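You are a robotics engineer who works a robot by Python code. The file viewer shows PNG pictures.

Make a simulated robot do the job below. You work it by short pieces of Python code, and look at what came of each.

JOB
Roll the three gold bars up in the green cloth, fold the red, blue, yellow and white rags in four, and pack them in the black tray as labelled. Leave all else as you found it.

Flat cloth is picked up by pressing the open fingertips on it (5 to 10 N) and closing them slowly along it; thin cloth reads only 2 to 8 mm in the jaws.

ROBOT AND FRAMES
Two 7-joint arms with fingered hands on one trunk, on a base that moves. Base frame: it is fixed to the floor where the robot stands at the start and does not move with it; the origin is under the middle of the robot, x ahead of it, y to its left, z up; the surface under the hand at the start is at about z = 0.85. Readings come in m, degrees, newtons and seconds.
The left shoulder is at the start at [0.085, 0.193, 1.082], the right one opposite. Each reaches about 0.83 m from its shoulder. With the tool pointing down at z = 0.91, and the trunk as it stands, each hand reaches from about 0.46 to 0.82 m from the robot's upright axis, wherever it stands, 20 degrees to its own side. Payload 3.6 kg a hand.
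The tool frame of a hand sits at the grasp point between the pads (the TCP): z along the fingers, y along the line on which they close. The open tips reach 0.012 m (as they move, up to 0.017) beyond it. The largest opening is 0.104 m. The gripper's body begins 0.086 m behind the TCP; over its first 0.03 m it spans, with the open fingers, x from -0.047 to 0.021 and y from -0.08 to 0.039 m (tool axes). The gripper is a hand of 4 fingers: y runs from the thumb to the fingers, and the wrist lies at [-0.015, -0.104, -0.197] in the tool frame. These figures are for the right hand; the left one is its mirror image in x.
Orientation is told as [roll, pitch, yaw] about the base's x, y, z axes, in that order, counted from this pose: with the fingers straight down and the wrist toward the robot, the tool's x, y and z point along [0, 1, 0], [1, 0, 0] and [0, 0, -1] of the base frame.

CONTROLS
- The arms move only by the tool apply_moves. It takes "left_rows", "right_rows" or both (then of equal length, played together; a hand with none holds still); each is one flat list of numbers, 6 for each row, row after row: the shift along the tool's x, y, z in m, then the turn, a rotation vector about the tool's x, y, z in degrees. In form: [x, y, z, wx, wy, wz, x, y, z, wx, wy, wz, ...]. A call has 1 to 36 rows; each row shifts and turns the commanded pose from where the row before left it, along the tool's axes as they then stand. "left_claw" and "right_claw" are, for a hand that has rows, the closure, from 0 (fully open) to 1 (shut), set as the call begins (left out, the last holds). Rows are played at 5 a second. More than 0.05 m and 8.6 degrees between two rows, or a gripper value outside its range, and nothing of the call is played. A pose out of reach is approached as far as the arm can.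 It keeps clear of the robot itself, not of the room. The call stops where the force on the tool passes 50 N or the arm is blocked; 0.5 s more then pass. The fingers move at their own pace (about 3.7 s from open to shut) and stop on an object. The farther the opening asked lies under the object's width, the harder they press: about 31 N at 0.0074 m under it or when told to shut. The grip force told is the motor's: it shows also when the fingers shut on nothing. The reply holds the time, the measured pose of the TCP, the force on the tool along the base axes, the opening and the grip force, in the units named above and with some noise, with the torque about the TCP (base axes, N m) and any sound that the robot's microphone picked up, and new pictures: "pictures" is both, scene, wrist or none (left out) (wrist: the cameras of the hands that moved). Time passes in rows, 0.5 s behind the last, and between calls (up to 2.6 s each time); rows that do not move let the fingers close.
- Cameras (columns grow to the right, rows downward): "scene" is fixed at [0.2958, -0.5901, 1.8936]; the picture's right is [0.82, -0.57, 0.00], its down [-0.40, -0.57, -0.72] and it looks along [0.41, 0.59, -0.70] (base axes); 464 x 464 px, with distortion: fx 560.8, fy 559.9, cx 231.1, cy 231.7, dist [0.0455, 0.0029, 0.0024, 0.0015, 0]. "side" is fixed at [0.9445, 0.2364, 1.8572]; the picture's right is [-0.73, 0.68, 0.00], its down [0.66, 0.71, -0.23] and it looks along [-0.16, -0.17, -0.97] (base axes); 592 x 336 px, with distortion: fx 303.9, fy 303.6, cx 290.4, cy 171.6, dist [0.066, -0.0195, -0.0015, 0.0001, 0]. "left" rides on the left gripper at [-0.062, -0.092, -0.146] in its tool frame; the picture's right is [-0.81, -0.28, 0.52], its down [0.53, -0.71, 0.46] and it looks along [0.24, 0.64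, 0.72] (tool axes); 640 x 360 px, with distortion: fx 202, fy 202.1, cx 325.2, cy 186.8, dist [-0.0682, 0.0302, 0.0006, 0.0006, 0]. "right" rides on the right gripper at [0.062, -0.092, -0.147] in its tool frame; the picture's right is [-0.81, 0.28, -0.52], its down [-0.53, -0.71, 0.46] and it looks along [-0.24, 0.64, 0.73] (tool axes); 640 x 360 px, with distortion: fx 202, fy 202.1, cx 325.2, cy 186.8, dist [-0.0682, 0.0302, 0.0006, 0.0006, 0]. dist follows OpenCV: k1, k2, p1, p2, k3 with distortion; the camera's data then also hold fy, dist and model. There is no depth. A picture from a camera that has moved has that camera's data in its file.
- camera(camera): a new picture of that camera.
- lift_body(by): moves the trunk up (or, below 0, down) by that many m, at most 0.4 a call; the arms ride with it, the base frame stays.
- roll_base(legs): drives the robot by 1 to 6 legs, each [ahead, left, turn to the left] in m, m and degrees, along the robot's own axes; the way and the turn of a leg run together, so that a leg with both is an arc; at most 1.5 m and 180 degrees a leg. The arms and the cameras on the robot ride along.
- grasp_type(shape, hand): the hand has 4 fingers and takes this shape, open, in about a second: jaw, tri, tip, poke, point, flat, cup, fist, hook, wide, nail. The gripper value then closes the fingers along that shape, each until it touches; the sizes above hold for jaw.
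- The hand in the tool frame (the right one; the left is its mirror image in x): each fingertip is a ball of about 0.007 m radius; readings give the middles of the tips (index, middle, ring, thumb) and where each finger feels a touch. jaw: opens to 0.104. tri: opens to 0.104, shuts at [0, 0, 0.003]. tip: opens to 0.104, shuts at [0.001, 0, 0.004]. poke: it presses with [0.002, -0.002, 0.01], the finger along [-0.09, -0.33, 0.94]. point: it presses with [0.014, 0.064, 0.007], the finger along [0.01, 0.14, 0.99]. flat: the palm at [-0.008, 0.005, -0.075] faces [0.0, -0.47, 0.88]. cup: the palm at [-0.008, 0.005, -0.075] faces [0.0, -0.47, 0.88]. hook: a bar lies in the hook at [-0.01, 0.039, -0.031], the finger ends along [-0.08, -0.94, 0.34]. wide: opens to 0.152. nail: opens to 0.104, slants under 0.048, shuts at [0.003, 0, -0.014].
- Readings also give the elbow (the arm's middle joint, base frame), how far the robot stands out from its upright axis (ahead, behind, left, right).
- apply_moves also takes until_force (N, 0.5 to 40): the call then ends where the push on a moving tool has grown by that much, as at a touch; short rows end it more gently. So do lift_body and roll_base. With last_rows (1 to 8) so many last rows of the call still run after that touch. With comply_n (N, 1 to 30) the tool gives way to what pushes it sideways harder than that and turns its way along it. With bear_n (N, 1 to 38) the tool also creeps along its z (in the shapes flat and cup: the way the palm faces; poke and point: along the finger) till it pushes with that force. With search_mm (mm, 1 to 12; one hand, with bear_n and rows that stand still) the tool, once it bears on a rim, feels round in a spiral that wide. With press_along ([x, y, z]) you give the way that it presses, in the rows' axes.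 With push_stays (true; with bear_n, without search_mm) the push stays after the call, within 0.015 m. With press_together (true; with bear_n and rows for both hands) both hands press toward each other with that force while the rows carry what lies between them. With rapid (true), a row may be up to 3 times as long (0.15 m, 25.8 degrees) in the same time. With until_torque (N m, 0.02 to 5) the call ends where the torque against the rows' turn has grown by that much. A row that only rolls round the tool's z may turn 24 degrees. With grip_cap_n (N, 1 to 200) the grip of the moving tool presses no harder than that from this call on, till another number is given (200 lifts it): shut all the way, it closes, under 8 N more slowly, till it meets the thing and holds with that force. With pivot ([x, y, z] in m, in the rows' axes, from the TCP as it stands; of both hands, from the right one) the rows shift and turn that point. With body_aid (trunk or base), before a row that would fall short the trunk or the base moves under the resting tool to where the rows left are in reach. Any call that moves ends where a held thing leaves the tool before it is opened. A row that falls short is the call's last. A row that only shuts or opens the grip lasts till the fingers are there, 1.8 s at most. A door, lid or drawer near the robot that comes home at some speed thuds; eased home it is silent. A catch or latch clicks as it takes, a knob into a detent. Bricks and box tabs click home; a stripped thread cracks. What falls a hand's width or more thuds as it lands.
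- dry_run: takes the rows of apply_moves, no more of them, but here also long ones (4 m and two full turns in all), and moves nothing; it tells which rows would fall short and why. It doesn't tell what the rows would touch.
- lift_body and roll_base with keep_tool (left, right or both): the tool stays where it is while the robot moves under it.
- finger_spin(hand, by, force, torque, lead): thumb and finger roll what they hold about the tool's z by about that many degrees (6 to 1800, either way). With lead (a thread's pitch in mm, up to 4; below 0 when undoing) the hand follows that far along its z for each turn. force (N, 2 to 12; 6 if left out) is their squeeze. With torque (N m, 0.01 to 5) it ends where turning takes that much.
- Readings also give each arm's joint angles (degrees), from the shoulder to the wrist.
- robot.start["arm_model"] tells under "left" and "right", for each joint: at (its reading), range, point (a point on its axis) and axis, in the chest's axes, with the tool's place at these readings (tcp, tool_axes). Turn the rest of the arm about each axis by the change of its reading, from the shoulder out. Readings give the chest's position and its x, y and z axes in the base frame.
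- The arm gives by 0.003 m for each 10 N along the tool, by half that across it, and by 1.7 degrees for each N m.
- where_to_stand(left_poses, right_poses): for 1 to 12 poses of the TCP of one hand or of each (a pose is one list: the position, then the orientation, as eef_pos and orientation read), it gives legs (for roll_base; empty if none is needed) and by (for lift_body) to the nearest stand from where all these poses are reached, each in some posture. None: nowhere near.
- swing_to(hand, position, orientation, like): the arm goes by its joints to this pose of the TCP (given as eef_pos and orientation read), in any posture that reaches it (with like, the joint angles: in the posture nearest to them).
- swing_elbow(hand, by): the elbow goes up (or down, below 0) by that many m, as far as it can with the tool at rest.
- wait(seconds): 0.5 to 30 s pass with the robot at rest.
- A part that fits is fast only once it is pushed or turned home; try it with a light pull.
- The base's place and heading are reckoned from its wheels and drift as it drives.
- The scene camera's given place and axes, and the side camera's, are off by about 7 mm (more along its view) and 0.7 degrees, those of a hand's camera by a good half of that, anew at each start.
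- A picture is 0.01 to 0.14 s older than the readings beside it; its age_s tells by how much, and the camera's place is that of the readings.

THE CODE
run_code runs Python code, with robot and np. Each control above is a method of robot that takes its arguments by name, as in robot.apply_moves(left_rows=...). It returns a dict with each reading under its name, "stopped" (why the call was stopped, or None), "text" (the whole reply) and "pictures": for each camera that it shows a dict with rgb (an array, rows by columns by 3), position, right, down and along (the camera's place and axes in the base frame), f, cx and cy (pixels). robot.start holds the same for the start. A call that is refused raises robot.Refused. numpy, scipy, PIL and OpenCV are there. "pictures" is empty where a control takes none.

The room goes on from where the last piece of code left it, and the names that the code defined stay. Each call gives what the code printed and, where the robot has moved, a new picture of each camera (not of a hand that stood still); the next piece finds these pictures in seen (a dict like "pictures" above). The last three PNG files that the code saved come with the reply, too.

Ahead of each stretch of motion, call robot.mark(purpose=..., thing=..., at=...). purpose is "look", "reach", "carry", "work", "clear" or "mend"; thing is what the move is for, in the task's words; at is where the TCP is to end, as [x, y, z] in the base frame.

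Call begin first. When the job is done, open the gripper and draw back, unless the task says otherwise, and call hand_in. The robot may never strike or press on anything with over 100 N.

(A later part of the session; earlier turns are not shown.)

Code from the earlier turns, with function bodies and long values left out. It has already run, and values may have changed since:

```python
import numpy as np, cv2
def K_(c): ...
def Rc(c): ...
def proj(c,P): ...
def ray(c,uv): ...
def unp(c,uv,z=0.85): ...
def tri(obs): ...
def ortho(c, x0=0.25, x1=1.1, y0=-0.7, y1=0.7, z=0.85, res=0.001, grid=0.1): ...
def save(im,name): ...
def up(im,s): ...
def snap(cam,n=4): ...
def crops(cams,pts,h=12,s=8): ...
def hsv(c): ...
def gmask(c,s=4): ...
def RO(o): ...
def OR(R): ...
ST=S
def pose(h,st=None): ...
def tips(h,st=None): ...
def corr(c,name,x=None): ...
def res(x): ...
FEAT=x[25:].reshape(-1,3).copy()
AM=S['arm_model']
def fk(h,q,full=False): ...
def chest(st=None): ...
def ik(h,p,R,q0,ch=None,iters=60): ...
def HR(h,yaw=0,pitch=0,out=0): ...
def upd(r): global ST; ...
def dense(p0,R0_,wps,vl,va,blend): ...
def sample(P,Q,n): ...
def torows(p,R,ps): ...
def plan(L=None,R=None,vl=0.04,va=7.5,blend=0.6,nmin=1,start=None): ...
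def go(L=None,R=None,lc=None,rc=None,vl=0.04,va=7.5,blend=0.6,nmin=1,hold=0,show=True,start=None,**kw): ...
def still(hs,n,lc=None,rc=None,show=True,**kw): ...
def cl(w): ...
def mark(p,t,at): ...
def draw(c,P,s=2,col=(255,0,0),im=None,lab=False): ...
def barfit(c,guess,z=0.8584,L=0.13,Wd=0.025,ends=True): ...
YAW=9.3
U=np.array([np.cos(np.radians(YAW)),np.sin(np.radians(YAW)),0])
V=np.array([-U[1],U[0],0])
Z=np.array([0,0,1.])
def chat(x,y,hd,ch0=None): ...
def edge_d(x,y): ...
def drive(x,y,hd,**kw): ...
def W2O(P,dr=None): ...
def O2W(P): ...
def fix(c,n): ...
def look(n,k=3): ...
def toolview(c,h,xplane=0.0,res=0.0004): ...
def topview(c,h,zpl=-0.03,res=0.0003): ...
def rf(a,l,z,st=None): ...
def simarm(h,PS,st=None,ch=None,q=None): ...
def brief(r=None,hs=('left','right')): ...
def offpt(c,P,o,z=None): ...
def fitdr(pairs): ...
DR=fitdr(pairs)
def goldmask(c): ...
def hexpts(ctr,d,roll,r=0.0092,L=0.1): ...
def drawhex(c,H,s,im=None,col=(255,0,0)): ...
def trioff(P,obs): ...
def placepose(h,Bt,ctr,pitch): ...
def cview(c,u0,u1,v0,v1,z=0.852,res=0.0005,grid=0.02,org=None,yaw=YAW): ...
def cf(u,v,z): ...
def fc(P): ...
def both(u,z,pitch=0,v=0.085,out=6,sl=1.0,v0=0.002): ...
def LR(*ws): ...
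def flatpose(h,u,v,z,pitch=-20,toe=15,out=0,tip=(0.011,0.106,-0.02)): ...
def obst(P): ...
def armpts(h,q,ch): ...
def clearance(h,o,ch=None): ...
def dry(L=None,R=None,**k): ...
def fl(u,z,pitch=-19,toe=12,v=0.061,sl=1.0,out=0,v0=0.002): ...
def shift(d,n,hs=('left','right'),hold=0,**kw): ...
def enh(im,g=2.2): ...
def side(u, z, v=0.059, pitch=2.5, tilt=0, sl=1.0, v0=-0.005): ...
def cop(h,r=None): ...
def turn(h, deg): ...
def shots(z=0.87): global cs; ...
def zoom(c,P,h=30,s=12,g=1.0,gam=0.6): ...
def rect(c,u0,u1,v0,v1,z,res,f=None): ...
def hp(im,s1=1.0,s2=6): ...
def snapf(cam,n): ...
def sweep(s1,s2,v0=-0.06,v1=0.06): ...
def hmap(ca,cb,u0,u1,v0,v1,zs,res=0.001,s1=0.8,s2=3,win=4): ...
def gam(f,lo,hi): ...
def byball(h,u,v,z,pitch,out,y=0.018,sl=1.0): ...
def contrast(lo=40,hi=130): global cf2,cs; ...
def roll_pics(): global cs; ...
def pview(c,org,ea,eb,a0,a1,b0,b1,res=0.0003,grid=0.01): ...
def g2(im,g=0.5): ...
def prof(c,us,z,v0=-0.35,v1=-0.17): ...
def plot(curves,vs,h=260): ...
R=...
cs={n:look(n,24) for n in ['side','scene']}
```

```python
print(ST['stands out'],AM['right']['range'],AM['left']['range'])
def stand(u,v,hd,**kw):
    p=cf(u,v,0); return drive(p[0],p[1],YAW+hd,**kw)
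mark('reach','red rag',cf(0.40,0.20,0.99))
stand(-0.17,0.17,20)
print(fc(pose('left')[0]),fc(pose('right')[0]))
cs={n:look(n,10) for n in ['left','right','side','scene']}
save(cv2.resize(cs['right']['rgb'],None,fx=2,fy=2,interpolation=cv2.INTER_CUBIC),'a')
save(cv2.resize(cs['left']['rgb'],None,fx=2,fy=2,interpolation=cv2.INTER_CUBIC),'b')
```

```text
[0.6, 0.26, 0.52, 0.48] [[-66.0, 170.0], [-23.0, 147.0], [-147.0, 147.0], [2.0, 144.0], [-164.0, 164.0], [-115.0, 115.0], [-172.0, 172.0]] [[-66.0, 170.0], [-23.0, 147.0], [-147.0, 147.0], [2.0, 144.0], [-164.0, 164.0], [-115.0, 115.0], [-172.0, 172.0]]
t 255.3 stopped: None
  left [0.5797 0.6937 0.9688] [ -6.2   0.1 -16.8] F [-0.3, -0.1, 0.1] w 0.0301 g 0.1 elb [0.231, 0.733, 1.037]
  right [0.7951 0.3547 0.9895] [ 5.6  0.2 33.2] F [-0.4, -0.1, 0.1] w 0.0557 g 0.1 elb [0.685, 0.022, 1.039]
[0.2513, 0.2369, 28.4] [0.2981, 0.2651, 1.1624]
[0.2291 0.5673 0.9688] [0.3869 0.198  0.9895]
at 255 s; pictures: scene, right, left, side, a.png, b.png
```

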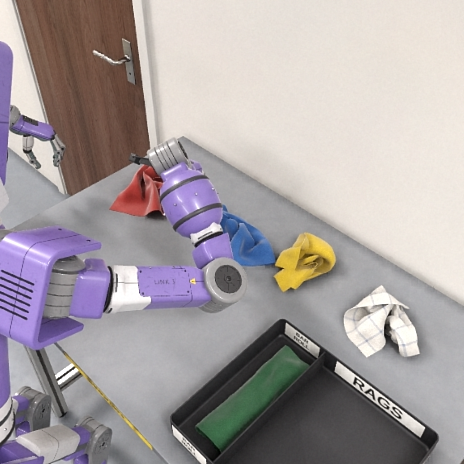

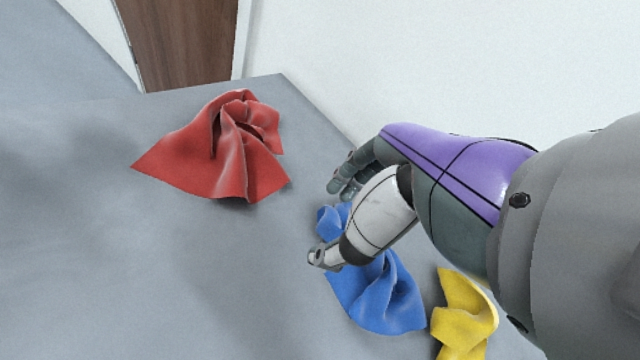

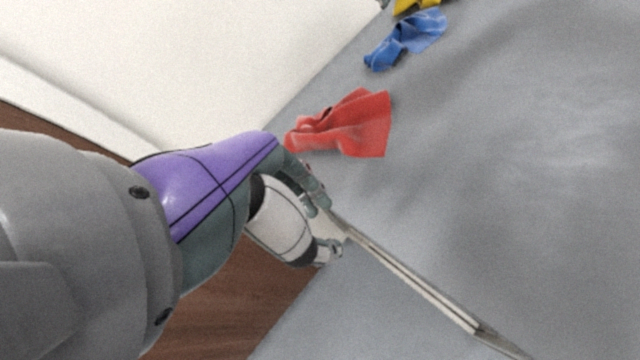

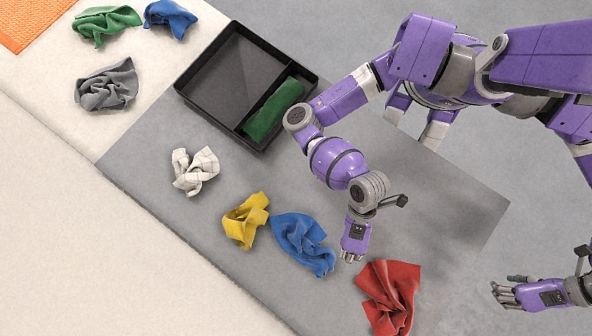

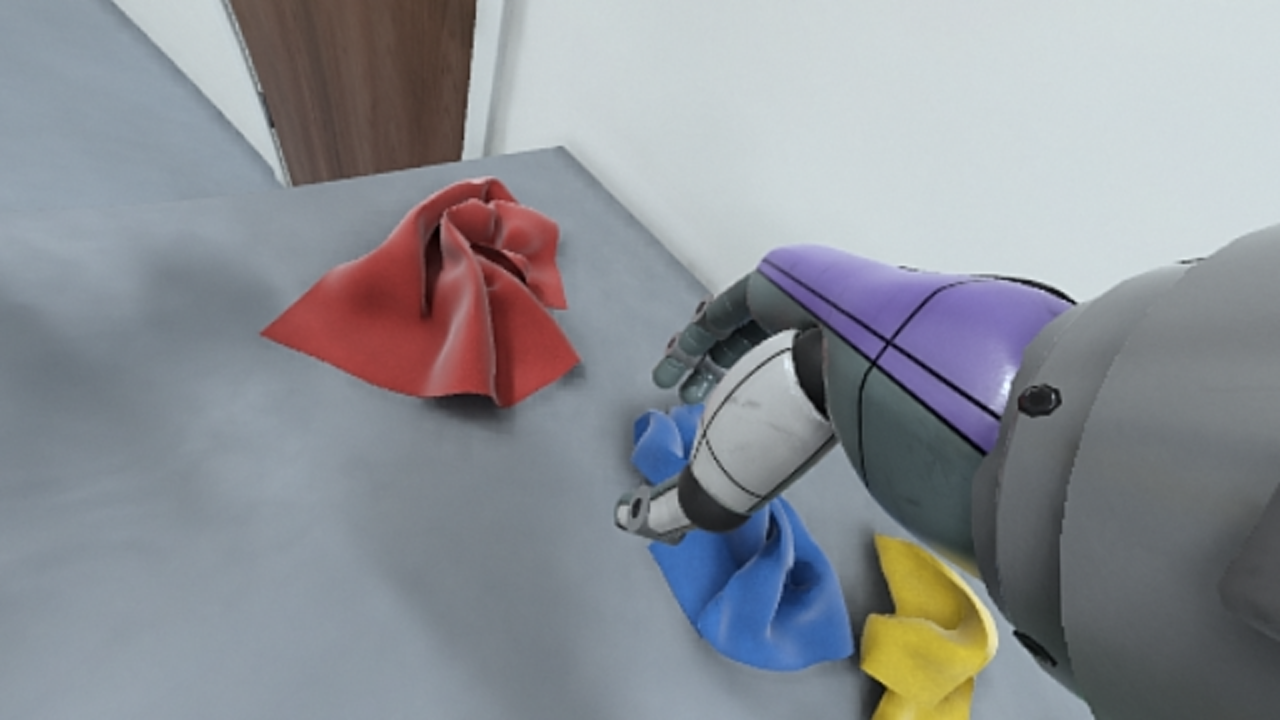

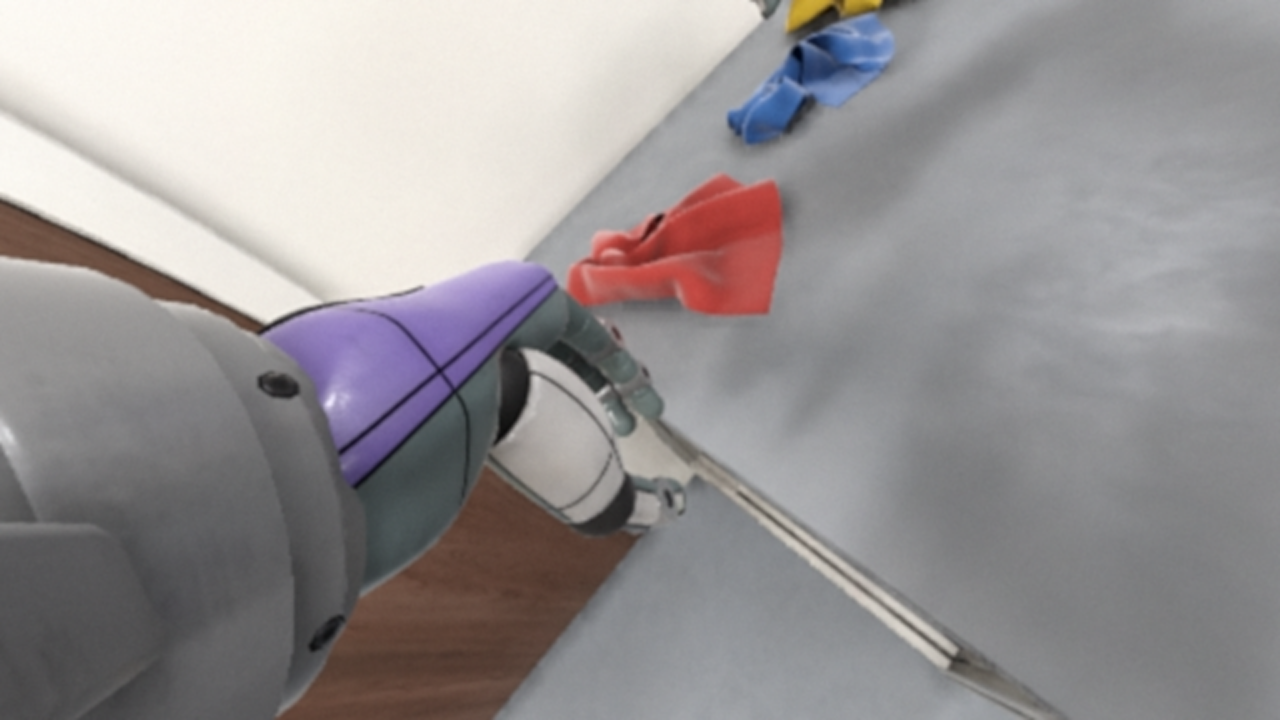

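```python
cs={n:snapf(n,20) for n in ['left','right','side','scene']}
save(cv2.resize(cs['right']['rgb'][75:215,120:310],None,fx=6.5,fy=6.5,interpolation=cv2.INTER_LANCZOS4),'a')
save(np.hstack([cview(cs[n],0.28,0.60,0.25,0.53,z=0.853,res=0.0005) for n in ['right','left','side']]),'b')
print(DR); print(FEAT)
```

```text
[0.0008 0.0022 0.151 ]
[[ 0.752   0.2827  0.8527]
 [ 0.7971  0.0128  0.8521]
 [ 0.4679 -0.0381  0.8524]
 [ 0.4228  0.2316  0.8524]
 [ 0.6629  0.294   0.8584]
 [ 0.6384  0.4927  0.8585]
 [ 0.8047  0.3971  0.8585]
 [ 0.9963  0.4575  0.8584]
 [ 1.1388 -0.0158  0.8587]
 [ 1.0822  0.1759  0.8584]
 [ 0.6824  0.5552  0.8517]
 [ 0.8915  0.0448  0.8525]
 [ 0.9237 -0.1993  0.8529]]
at 255 s; pictures: a.png, b.png
```

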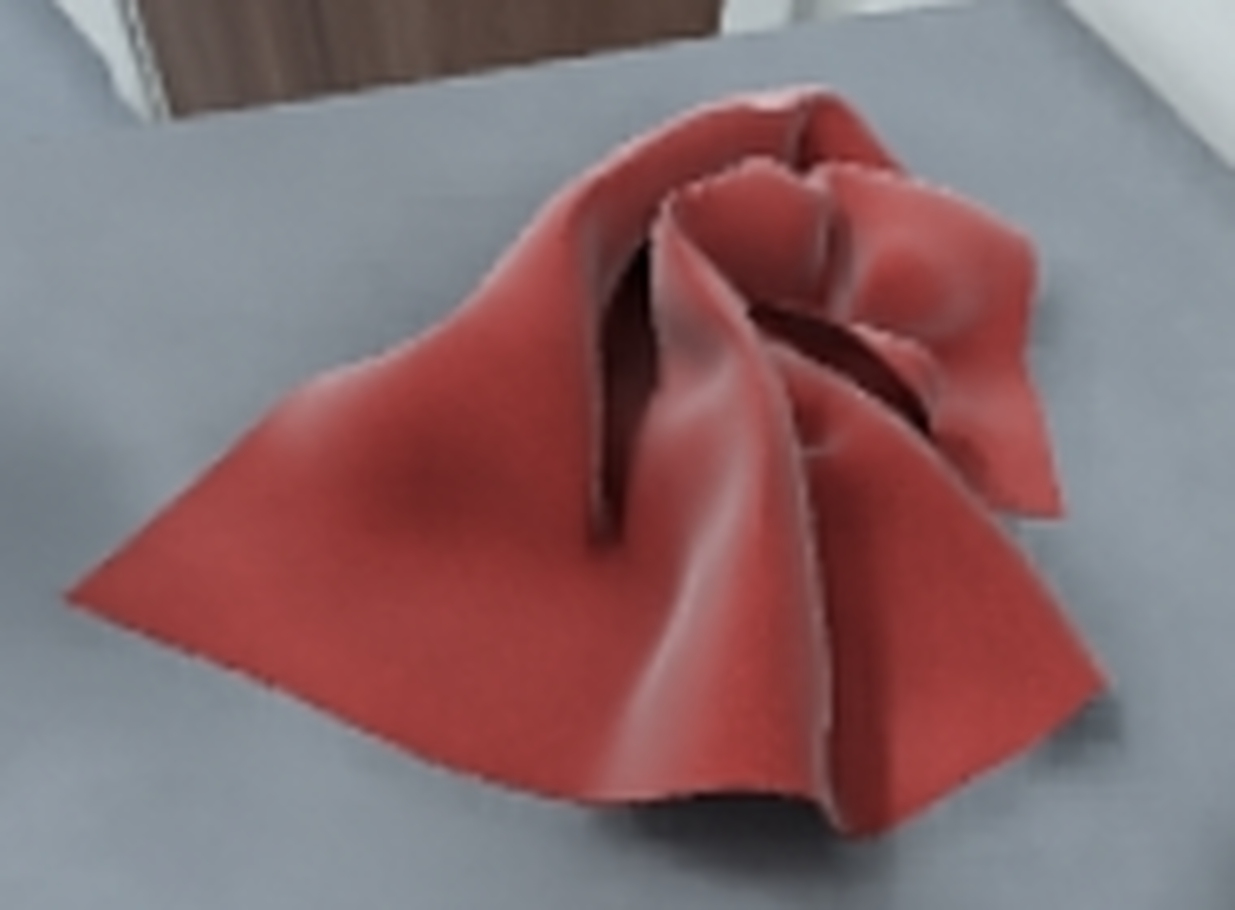

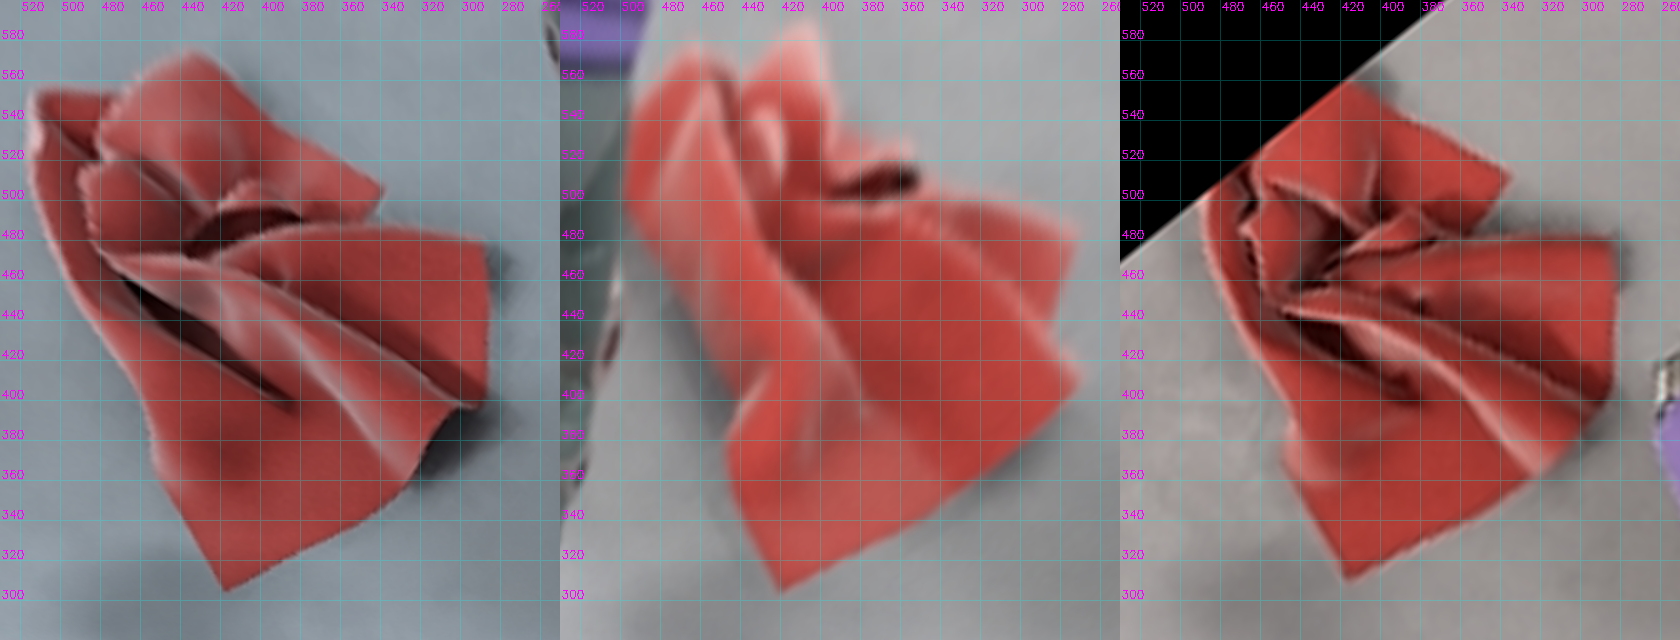

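```python
def dirv(a): return U*np.cos(np.radians(a))+V*np.sin(np.radians(a))
def cpose(h,cu,cv,ang,z,w=0.024,e=0.010,pitch=-1,out=6,lat=0.0):
    # thumb e from the corner (cu,cv), closing along table-frame angle ang
    return cf(cu,cv,z)+dirv(ang)*(e+w/2+0.007)+dirv(ang+90)*lat,HR(h,YAW+ang,pitch,out)
p,Rm=cpose('left',0.3052,0.4185,-18,0.866)
mark('reach','near corner of the red rag',p)
L=[(p+0.035*Z-0.01*dirv(-18),Rm),(p,Rm,0.5)]
if dry(L=L,vl=0.03):
    go(L=L,vl=0.03,lc=cl(0.024))
    still(('left',),5,bear_n=5.5)
print([fc(t).round(4) for t in tips('left')],cop('left'))
cs={n:look(n,6) for n in ['left','right']}
save(np.hstack([cview(cs[n],0.27,0.41,0.35,0.49,z=0.852,res=0.00025,grid=0.01) for n in cs]),'a')
```

```text
12 rows: every row is in reach
   left low elbow [0.338 0.668 0.969] end q [ 74.  31. -43. 101.  52. -73.  11.] err 0.0001 clear (np.float64(0.062), 'elbow', 'table', 10)
t 258.1 stopped: None
  left [0.7071 0.5548 0.866 ] [-6.  -0.8 -8.7] F [-0.2, 0.1, 0.2] w 0.023 g 0.1 elb [0.339, 0.667, 0.968]
t 259.4 stopped: None
  left [0.7077 0.5547 0.8633] [-5.9 -1.  -8.7] F [-0.6, 0.6, 6.2] w 0.0237 g 0.0 elb [0.338, 0.666, 0.967]
     left_mean force : [-0.12, 0.48, 3.61]
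     right_mean force : [-0.3, -0.12, 0.28]
[array([0.3492, 0.3976, 0.8606]), array([0.3529, 0.4136, 0.8586]), array([0.3589, 0.429 , 0.8616]), array([0.3136, 0.4158, 0.86  ])] [ 0.0026 -0.0051]
at 259 s; pictures: scene, left, side, a.png
```

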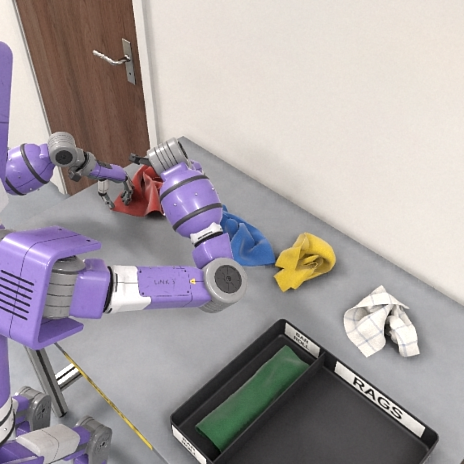

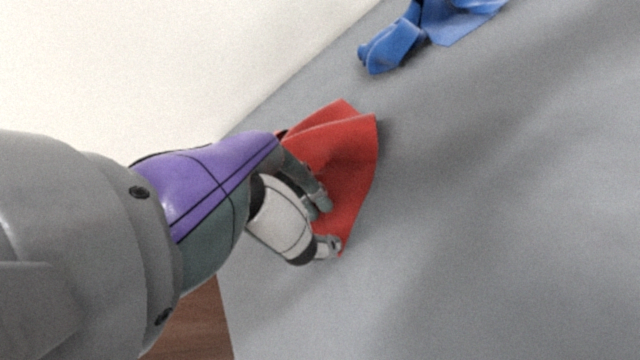

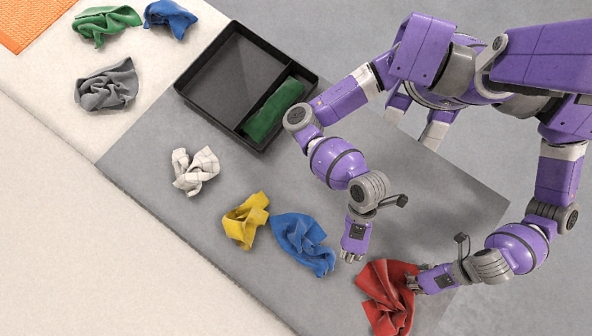

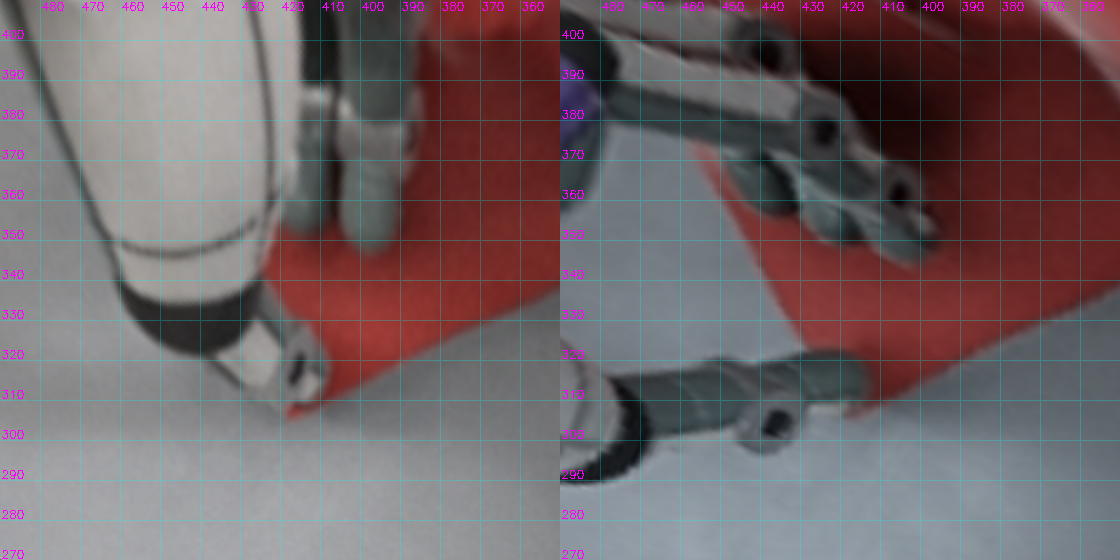

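```python
shift(-0.010*dirv(-18),5,hs=('left',),hold=3,left_claw=1.0,grip_cap_n=15,bear_n=5.5)
mark('work','red rag lifted by its corner',cf(0.33,0.38,1.30))
shift(0.05*Z,3,hs=('left',))
print(ST['left_fingertips'])
cs={n:look(n,6) for n in ['right']}
save(cv2.resize(cs['right']['rgb'][20:240,40:340],None,fx=4,fy=4,interpolation=cv2.INTER_LANCZOS4),'a')
```

```text
t 261.3 stopped: None
  left [0.6979 0.5554 0.8629] [-6.  -0.9 -8.7] F [-0.5, -0.4, 4.0] w 0.0 g 15.2 elb [0.329, 0.669, 0.965]
     left_mean force : [0.11, -0.48, 5.33]
     right_mean force : [-0.29, -0.12, 0.3]
t 262.5 stopped: None
  left [0.6973 0.5553 0.9108] [-6.  -0.8 -8.7] F [-0.1, -0.1, 0.3] w 0.0 g 6.9 elb [0.343, 0.677, 0.984]
[[-0.0056, 0.0052, 0.0042], [0.0102, 0.0015, 0.0028], [0.0273, 0.0038, 0.0011], [0.0001, -0.0037, 0.0018]]
at 262 s; pictures: scene, left, side, a.png
```

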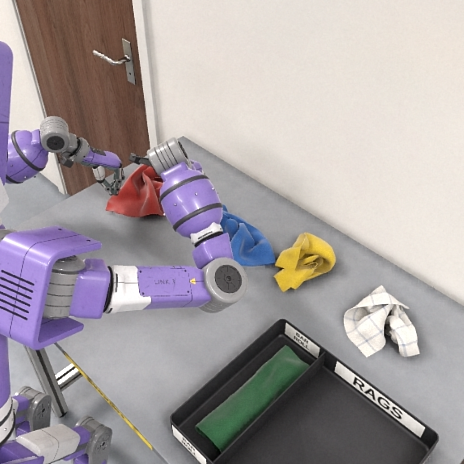

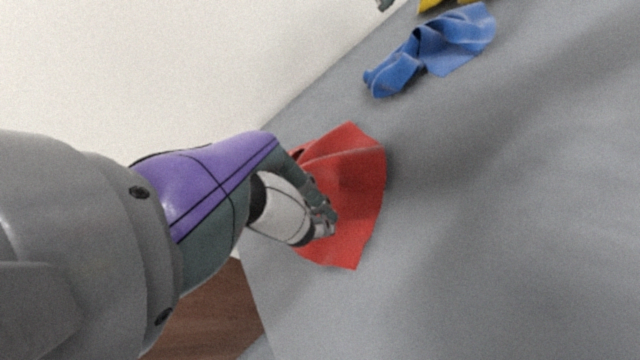

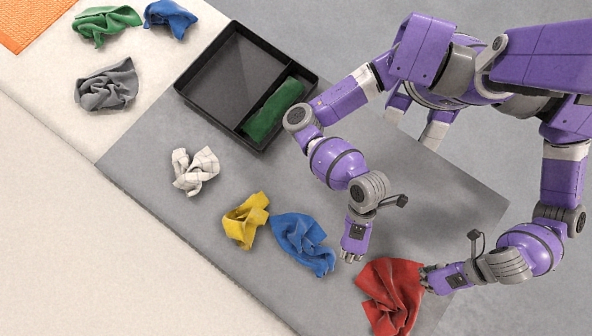

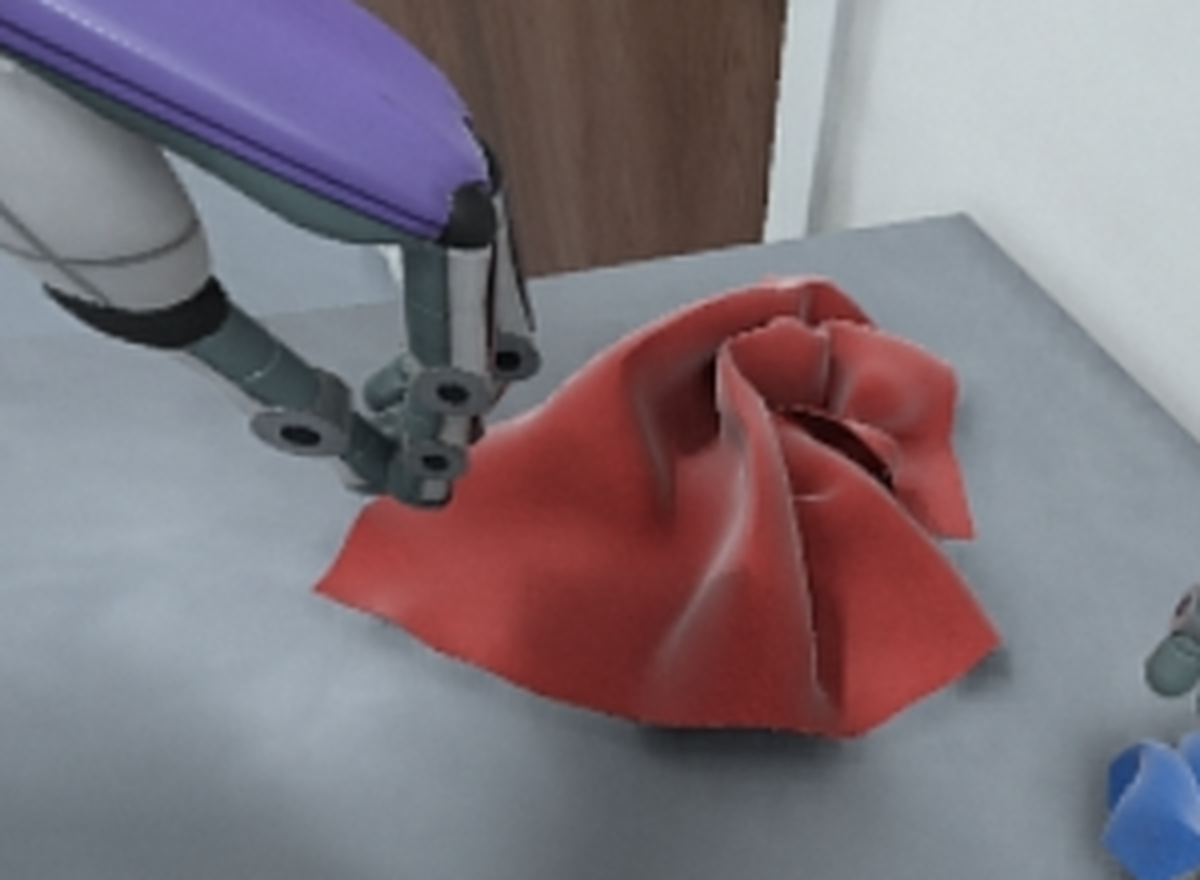

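```python
cs={n:snapf(n,10) for n in ['left','right','side']}
save(np.hstack([cview(cs[n],0.26,0.40,0.35,0.49,z=0.853,res=0.00025,grid=0.01) for n in cs]),'a'); brief()
```

```text
t 262.5 stopped: None
  left [0.6973 0.5553 0.9108] [-6.  -0.8 -8.7] F [-0.1, -0.1, 0.3] w 0.0 g 6.9 elb [0.343, 0.677, 0.984]
  right [0.795  0.3547 0.9898] [ 5.7  0.2 33.2] F [-0.1, -0.1, 0.3] w 0.0557 g 0.1 elb [0.686, 0.023, 1.039]
at 262 s; pictures: a.png
```

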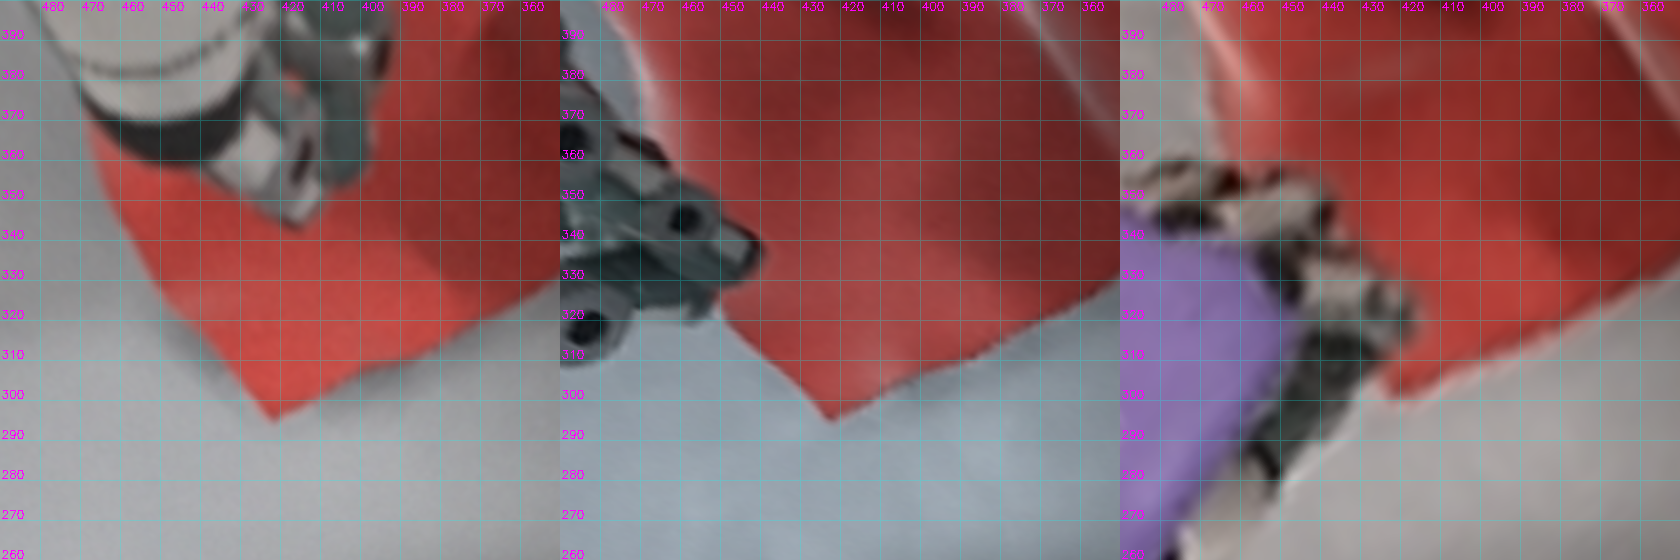

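```python
p,Rm=cpose('left',0.295,0.422,-16,0.866,w=0.035,e=0.011)
mark('mend','near corner of the red rag',p)
go(L=[(p+0.03*Z,Rm,0.5),(p,Rm)],vl=0.006,lc=cl(0.035))
still(('left',),5,bear_n=7)
print([fc(t).round(4) for t in tips('left')],cop('left'))
c0=look('right',6)
shift(-0.012*dirv(-16),6,hs=('left',),hold=4,left_claw=1.0,grip_cap_n=15,bear_n=7)
print(ST['left_fingertips'])
c1=look('right',6); d1=look('left',6)
f=lambda c: cv2.resize(c['rgb'][90:200,70:230],None,fx=5,fy=5,interpolation=cv2.INTER_LANCZOS4)
save(np.hstack([f(c0),f(c1)]),'a')
save(cv2.resize(d1['rgb'][170:290,260:400],None,fx=6,fy=6,interpolation=cv2.INTER_LANCZOS4),'b')
```

```text
t 266.0 stopped: None
  left [0.7037 0.5569 0.8661] [-6.2 -1.2 -6.6] F [0.0, 0.0, 0.4] w 0.0352 g 0.1 elb [0.333, 0.667, 0.965]
t 267.5 stopped: None
  left [0.704  0.557  0.8638] [-5.8 -1.1 -6.6] F [-0.6, 0.8, 8.7] w 0.0336 g 0.0 elb [0.334, 0.666, 0.964]
     left_mean force : [-0.22, 0.46, 5.85]
     right_mean force : [-0.19, -0.1, 0.27]
[array([0.3527, 0.3987, 0.861 ]), array([0.3558, 0.415 , 0.8595]), array([0.3611, 0.4328, 0.861 ]), array([0.3056, 0.4185, 0.8604])] [ 0.0081 -0.0213]
t 269.9 stopped: None
  left [0.6926 0.5577 0.864 ] [-5.9 -1.3 -6.6] F [0.2, -0.2, 7.5] w 0.0 g 14.8 elb [0.323, 0.67, 0.963]
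     left_mean force : [0.4, -0.63, 7.22]
     right_mean force : [-0.18, -0.1, 0.23]
[[-0.0066, 0.005, 0.0055], [0.0111, 0.0047, 0.0041], [0.0277, 0.0005, -0.0002], [-0.0006, -0.0088, 0.0032]]
at 270 s; pictures: scene, left, side, a.png, b.png
```

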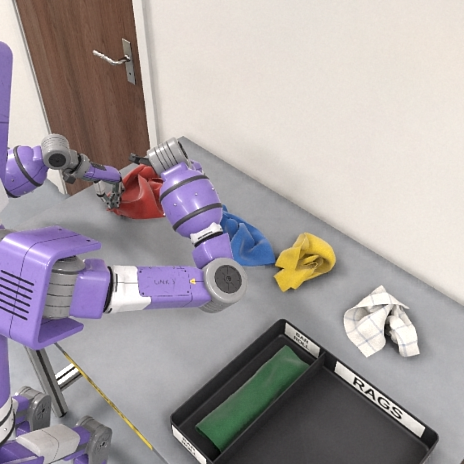

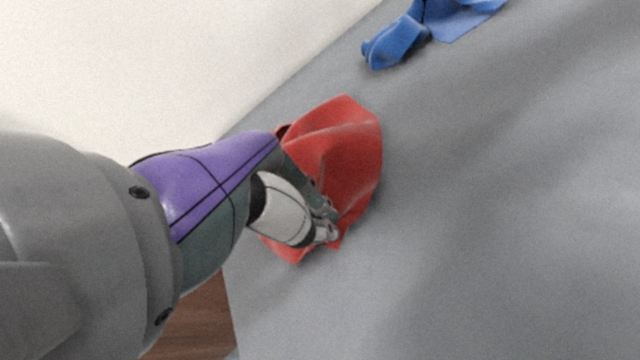

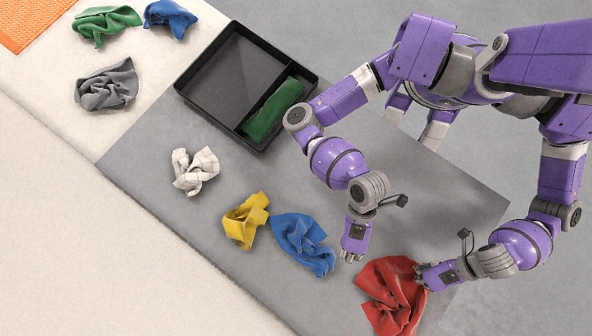

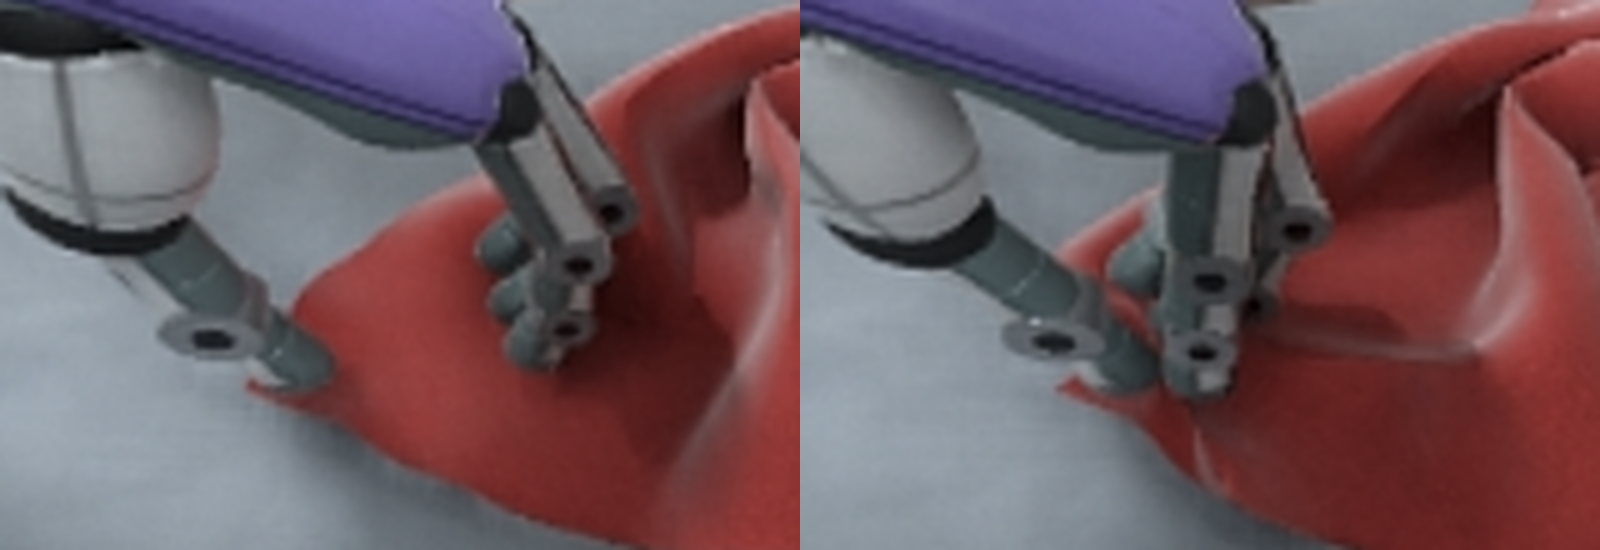

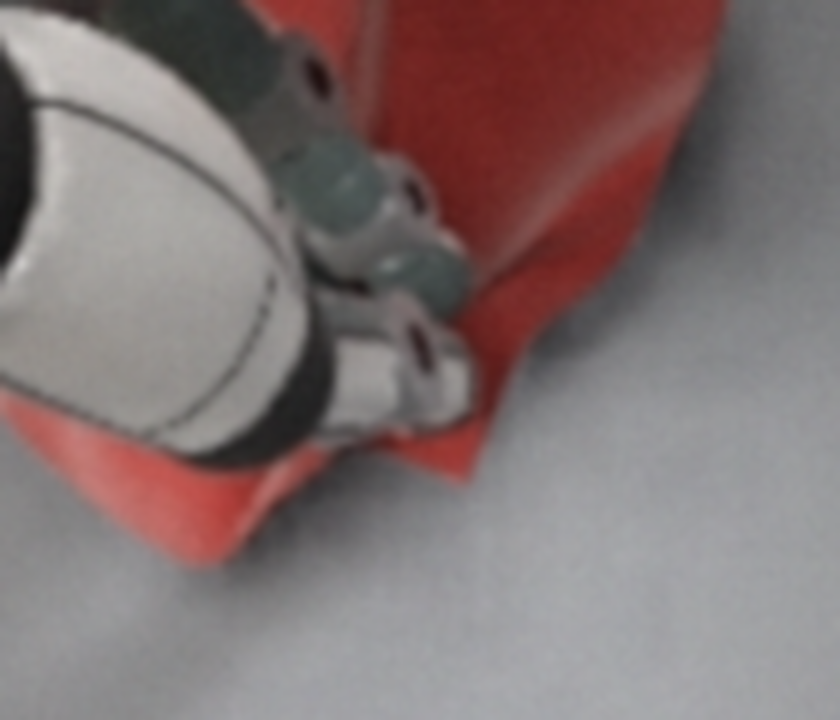

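```python
mark('work','red rag lifted by its corner',cf(0.33,0.38,1.30))
shift(0.06*Z+0.02*dirv(-16),4,hs=('left',))
print(ST['left_fingertips'])
c1=look('right',6)
save(cv2.resize(c1['rgb'][20:240,40:340],None,fx=4,fy=4,interpolation=cv2.INTER_LANCZOS4),'a')
```

```text
t 271.3 stopped: None
  left [0.7116 0.5558 0.9198] [-5.9 -1.2 -6.6] F [-0.1, 0.1, 0.0] w 0.0 g 14.8 elb [0.356, 0.672, 0.987]
[[-0.0084, 0.0046, 0.005], [0.0107, 0.0059, 0.0054], [0.0277, 0.0005, -0.0002], [-0.0006, -0.0088, 0.0032]]
at 272 s; pictures: scene, left, side, a.png
```

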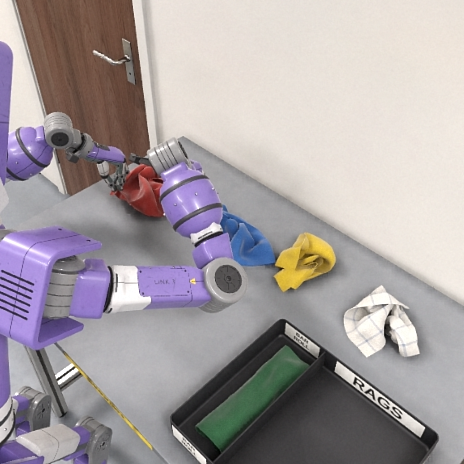

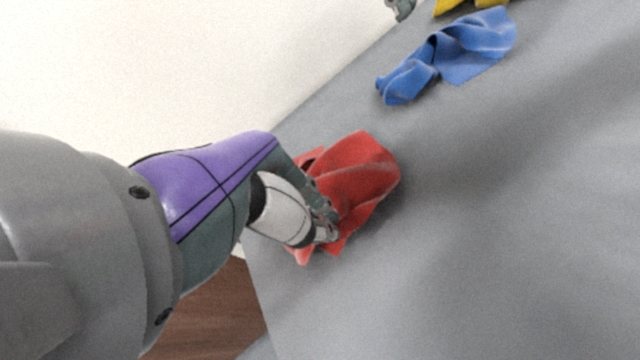

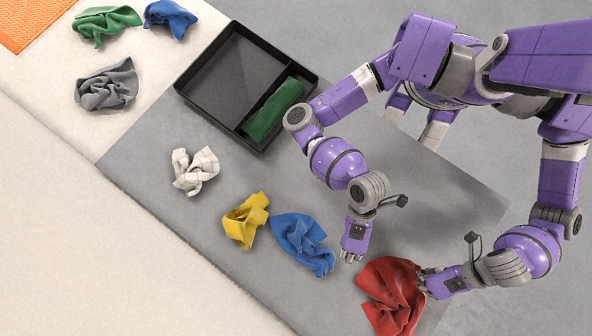

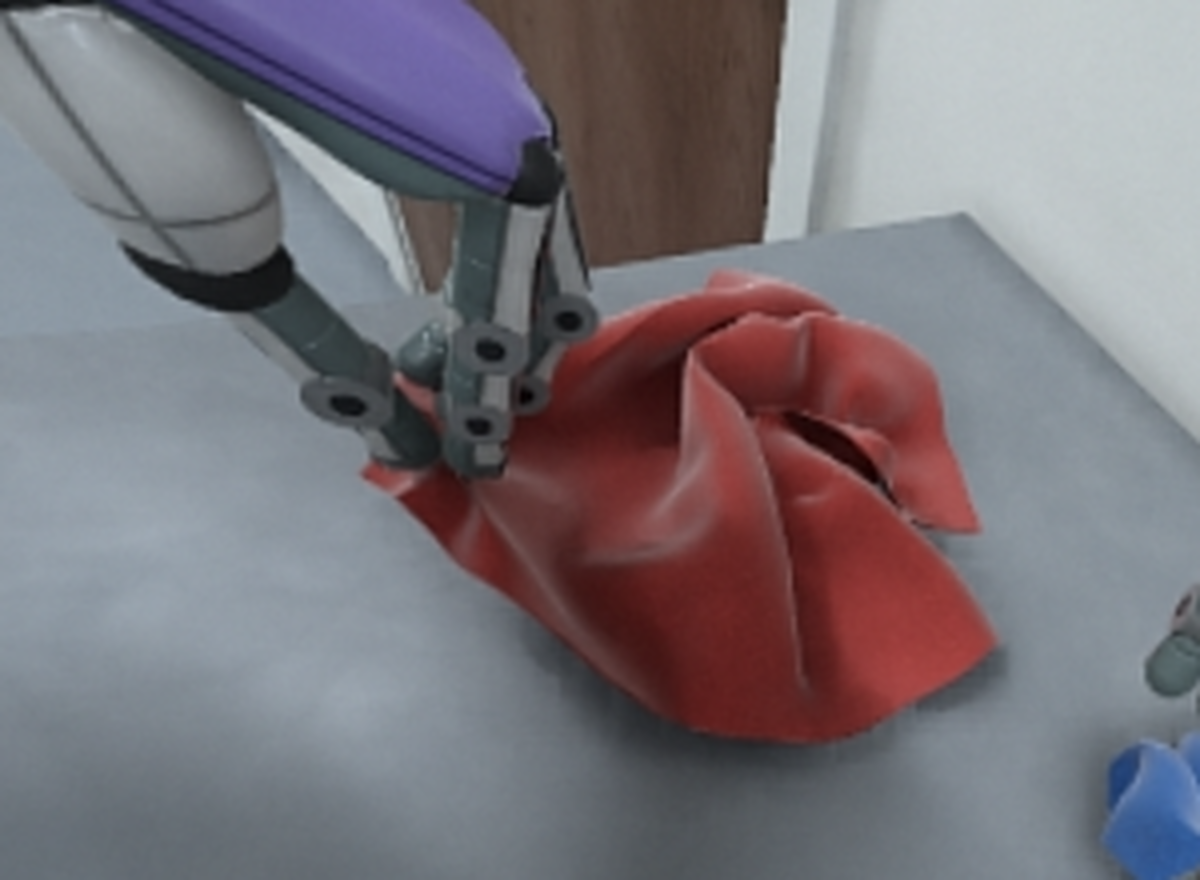

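```python
def HD(): return ST['robot x, y, heading'][2]
def RH(h,yaw=0,pitch=0,out=6): return HR(h,HD()+yaw,pitch,out)
L=[(rf(0.56,0.085,1.05),RH('left',-35,-3,8)),(rf(0.56,0.07,1.30),RH('left',-35,-15,15))]
R=[(rf(0.53,-0.16,1.02),RH('right',0,0,30)),(rf(0.53,-0.13,1.04),RH('right',0,0,58))]
ok=dry(L=L,R=R,vl=0.028)
```

```text
17 rows: every row is in reach
   left low elbow [0.356 0.672 0.987] end q [ 123.   20.  -26.   78.   74. -100.   18.] err 0.0003 clear (np.float64(0.08), 'elbow', 'table', 0)
   right low elbow [ 0.629 -0.027  0.977] end q [ 59.  46. -12. 115.  78. -62.  54.] err 0.0002 clear (np.float64(0.021), 'elbow', 'tray', 16)
   arm to arm (np.float64(0.155), 'cam', 'cam', 0)
at 275 s; pictures: scene, side
```

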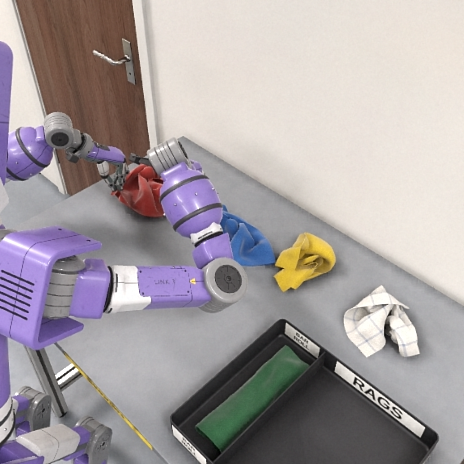

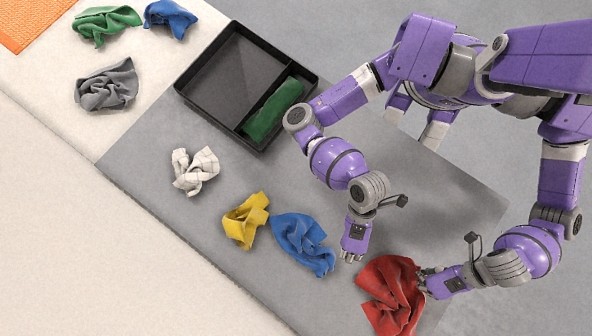

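```python
r=upd(robot.lift_body(by=0.10)); brief(); print(ST['chest position'],ST['trunk travel left (down, up)'])
L=[(rf(0.56,0.08,1.12),RH('left',-35,-3,8)),(rf(0.56,0.07,1.31),RH('left',-35,-10,12))]
R=[(rf(0.53,-0.13,1.05),RH('right',0,0,58))]
if dry(L=L,R=R,vl=0.028):
    go(L=L,R=R,vl=0.028,rc=cl(0.045),hold=2)
cs={n:look(n,1) for n in ['left','right','side','scene']}
save(cv2.resize(cs['right']['rgb'],None,fx=2,fy=2,interpolation=cv2.INTER_CUBIC),'a')
```

```text
t 279.9 stopped: None
  left [0.712  0.5548 1.0184] [-6.  -0.8 -6.7] F [0.1, 0.0, 0.4] w 0.0 g 15.4 elb [0.348, 0.64, 1.092]
  right [0.7955 0.3548 1.0874] [ 5.8  0.2 33.2] F [-0.5, 0.0, 0.3] w 0.0557 g 0.0 elb [0.652, 0.043, 1.119]
[0.2685, 0.2489, 1.2681] [-0.486, 0.05]
14 rows: every row is in reach
   left low elbow [0.349 0.64  1.093] end q [100.  20. -27.  82.  67. -98.  13.] err 0.0002 clear (np.float64(0.186), 'elbow', 'table', 0)
   right low elbow [0.565 0.006 1.025] end q [ 39.  32.  -7. 103.  72. -63.  36.] err 0.0001 clear (np.float64(0.085), 'elbow', 'tray', 12)
   arm to arm (np.float64(0.154), 'cam', 'cam', 0)
t 283.4 stopped: None
  left [0.7084 0.5674 1.3115] [-11.9 -10.4  -6.5] F [0.3, -0.1, -0.2] w 0.0 g 14.7 elb [0.409, 0.653, 1.245]
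  right [0.7787 0.3758 1.0518] [57.8 -0.1 28.5] F [-0.3, -0.2, 0.1] w 0.0453 g 0.2 elb [0.565, 0.007, 1.025]
     left_mean force : [0.12, -0.11, -0.22]
     right_mean force : [-0.24, -0.14, 0.12]
at 284 s; pictures: scene, right, left, side, a.png
```

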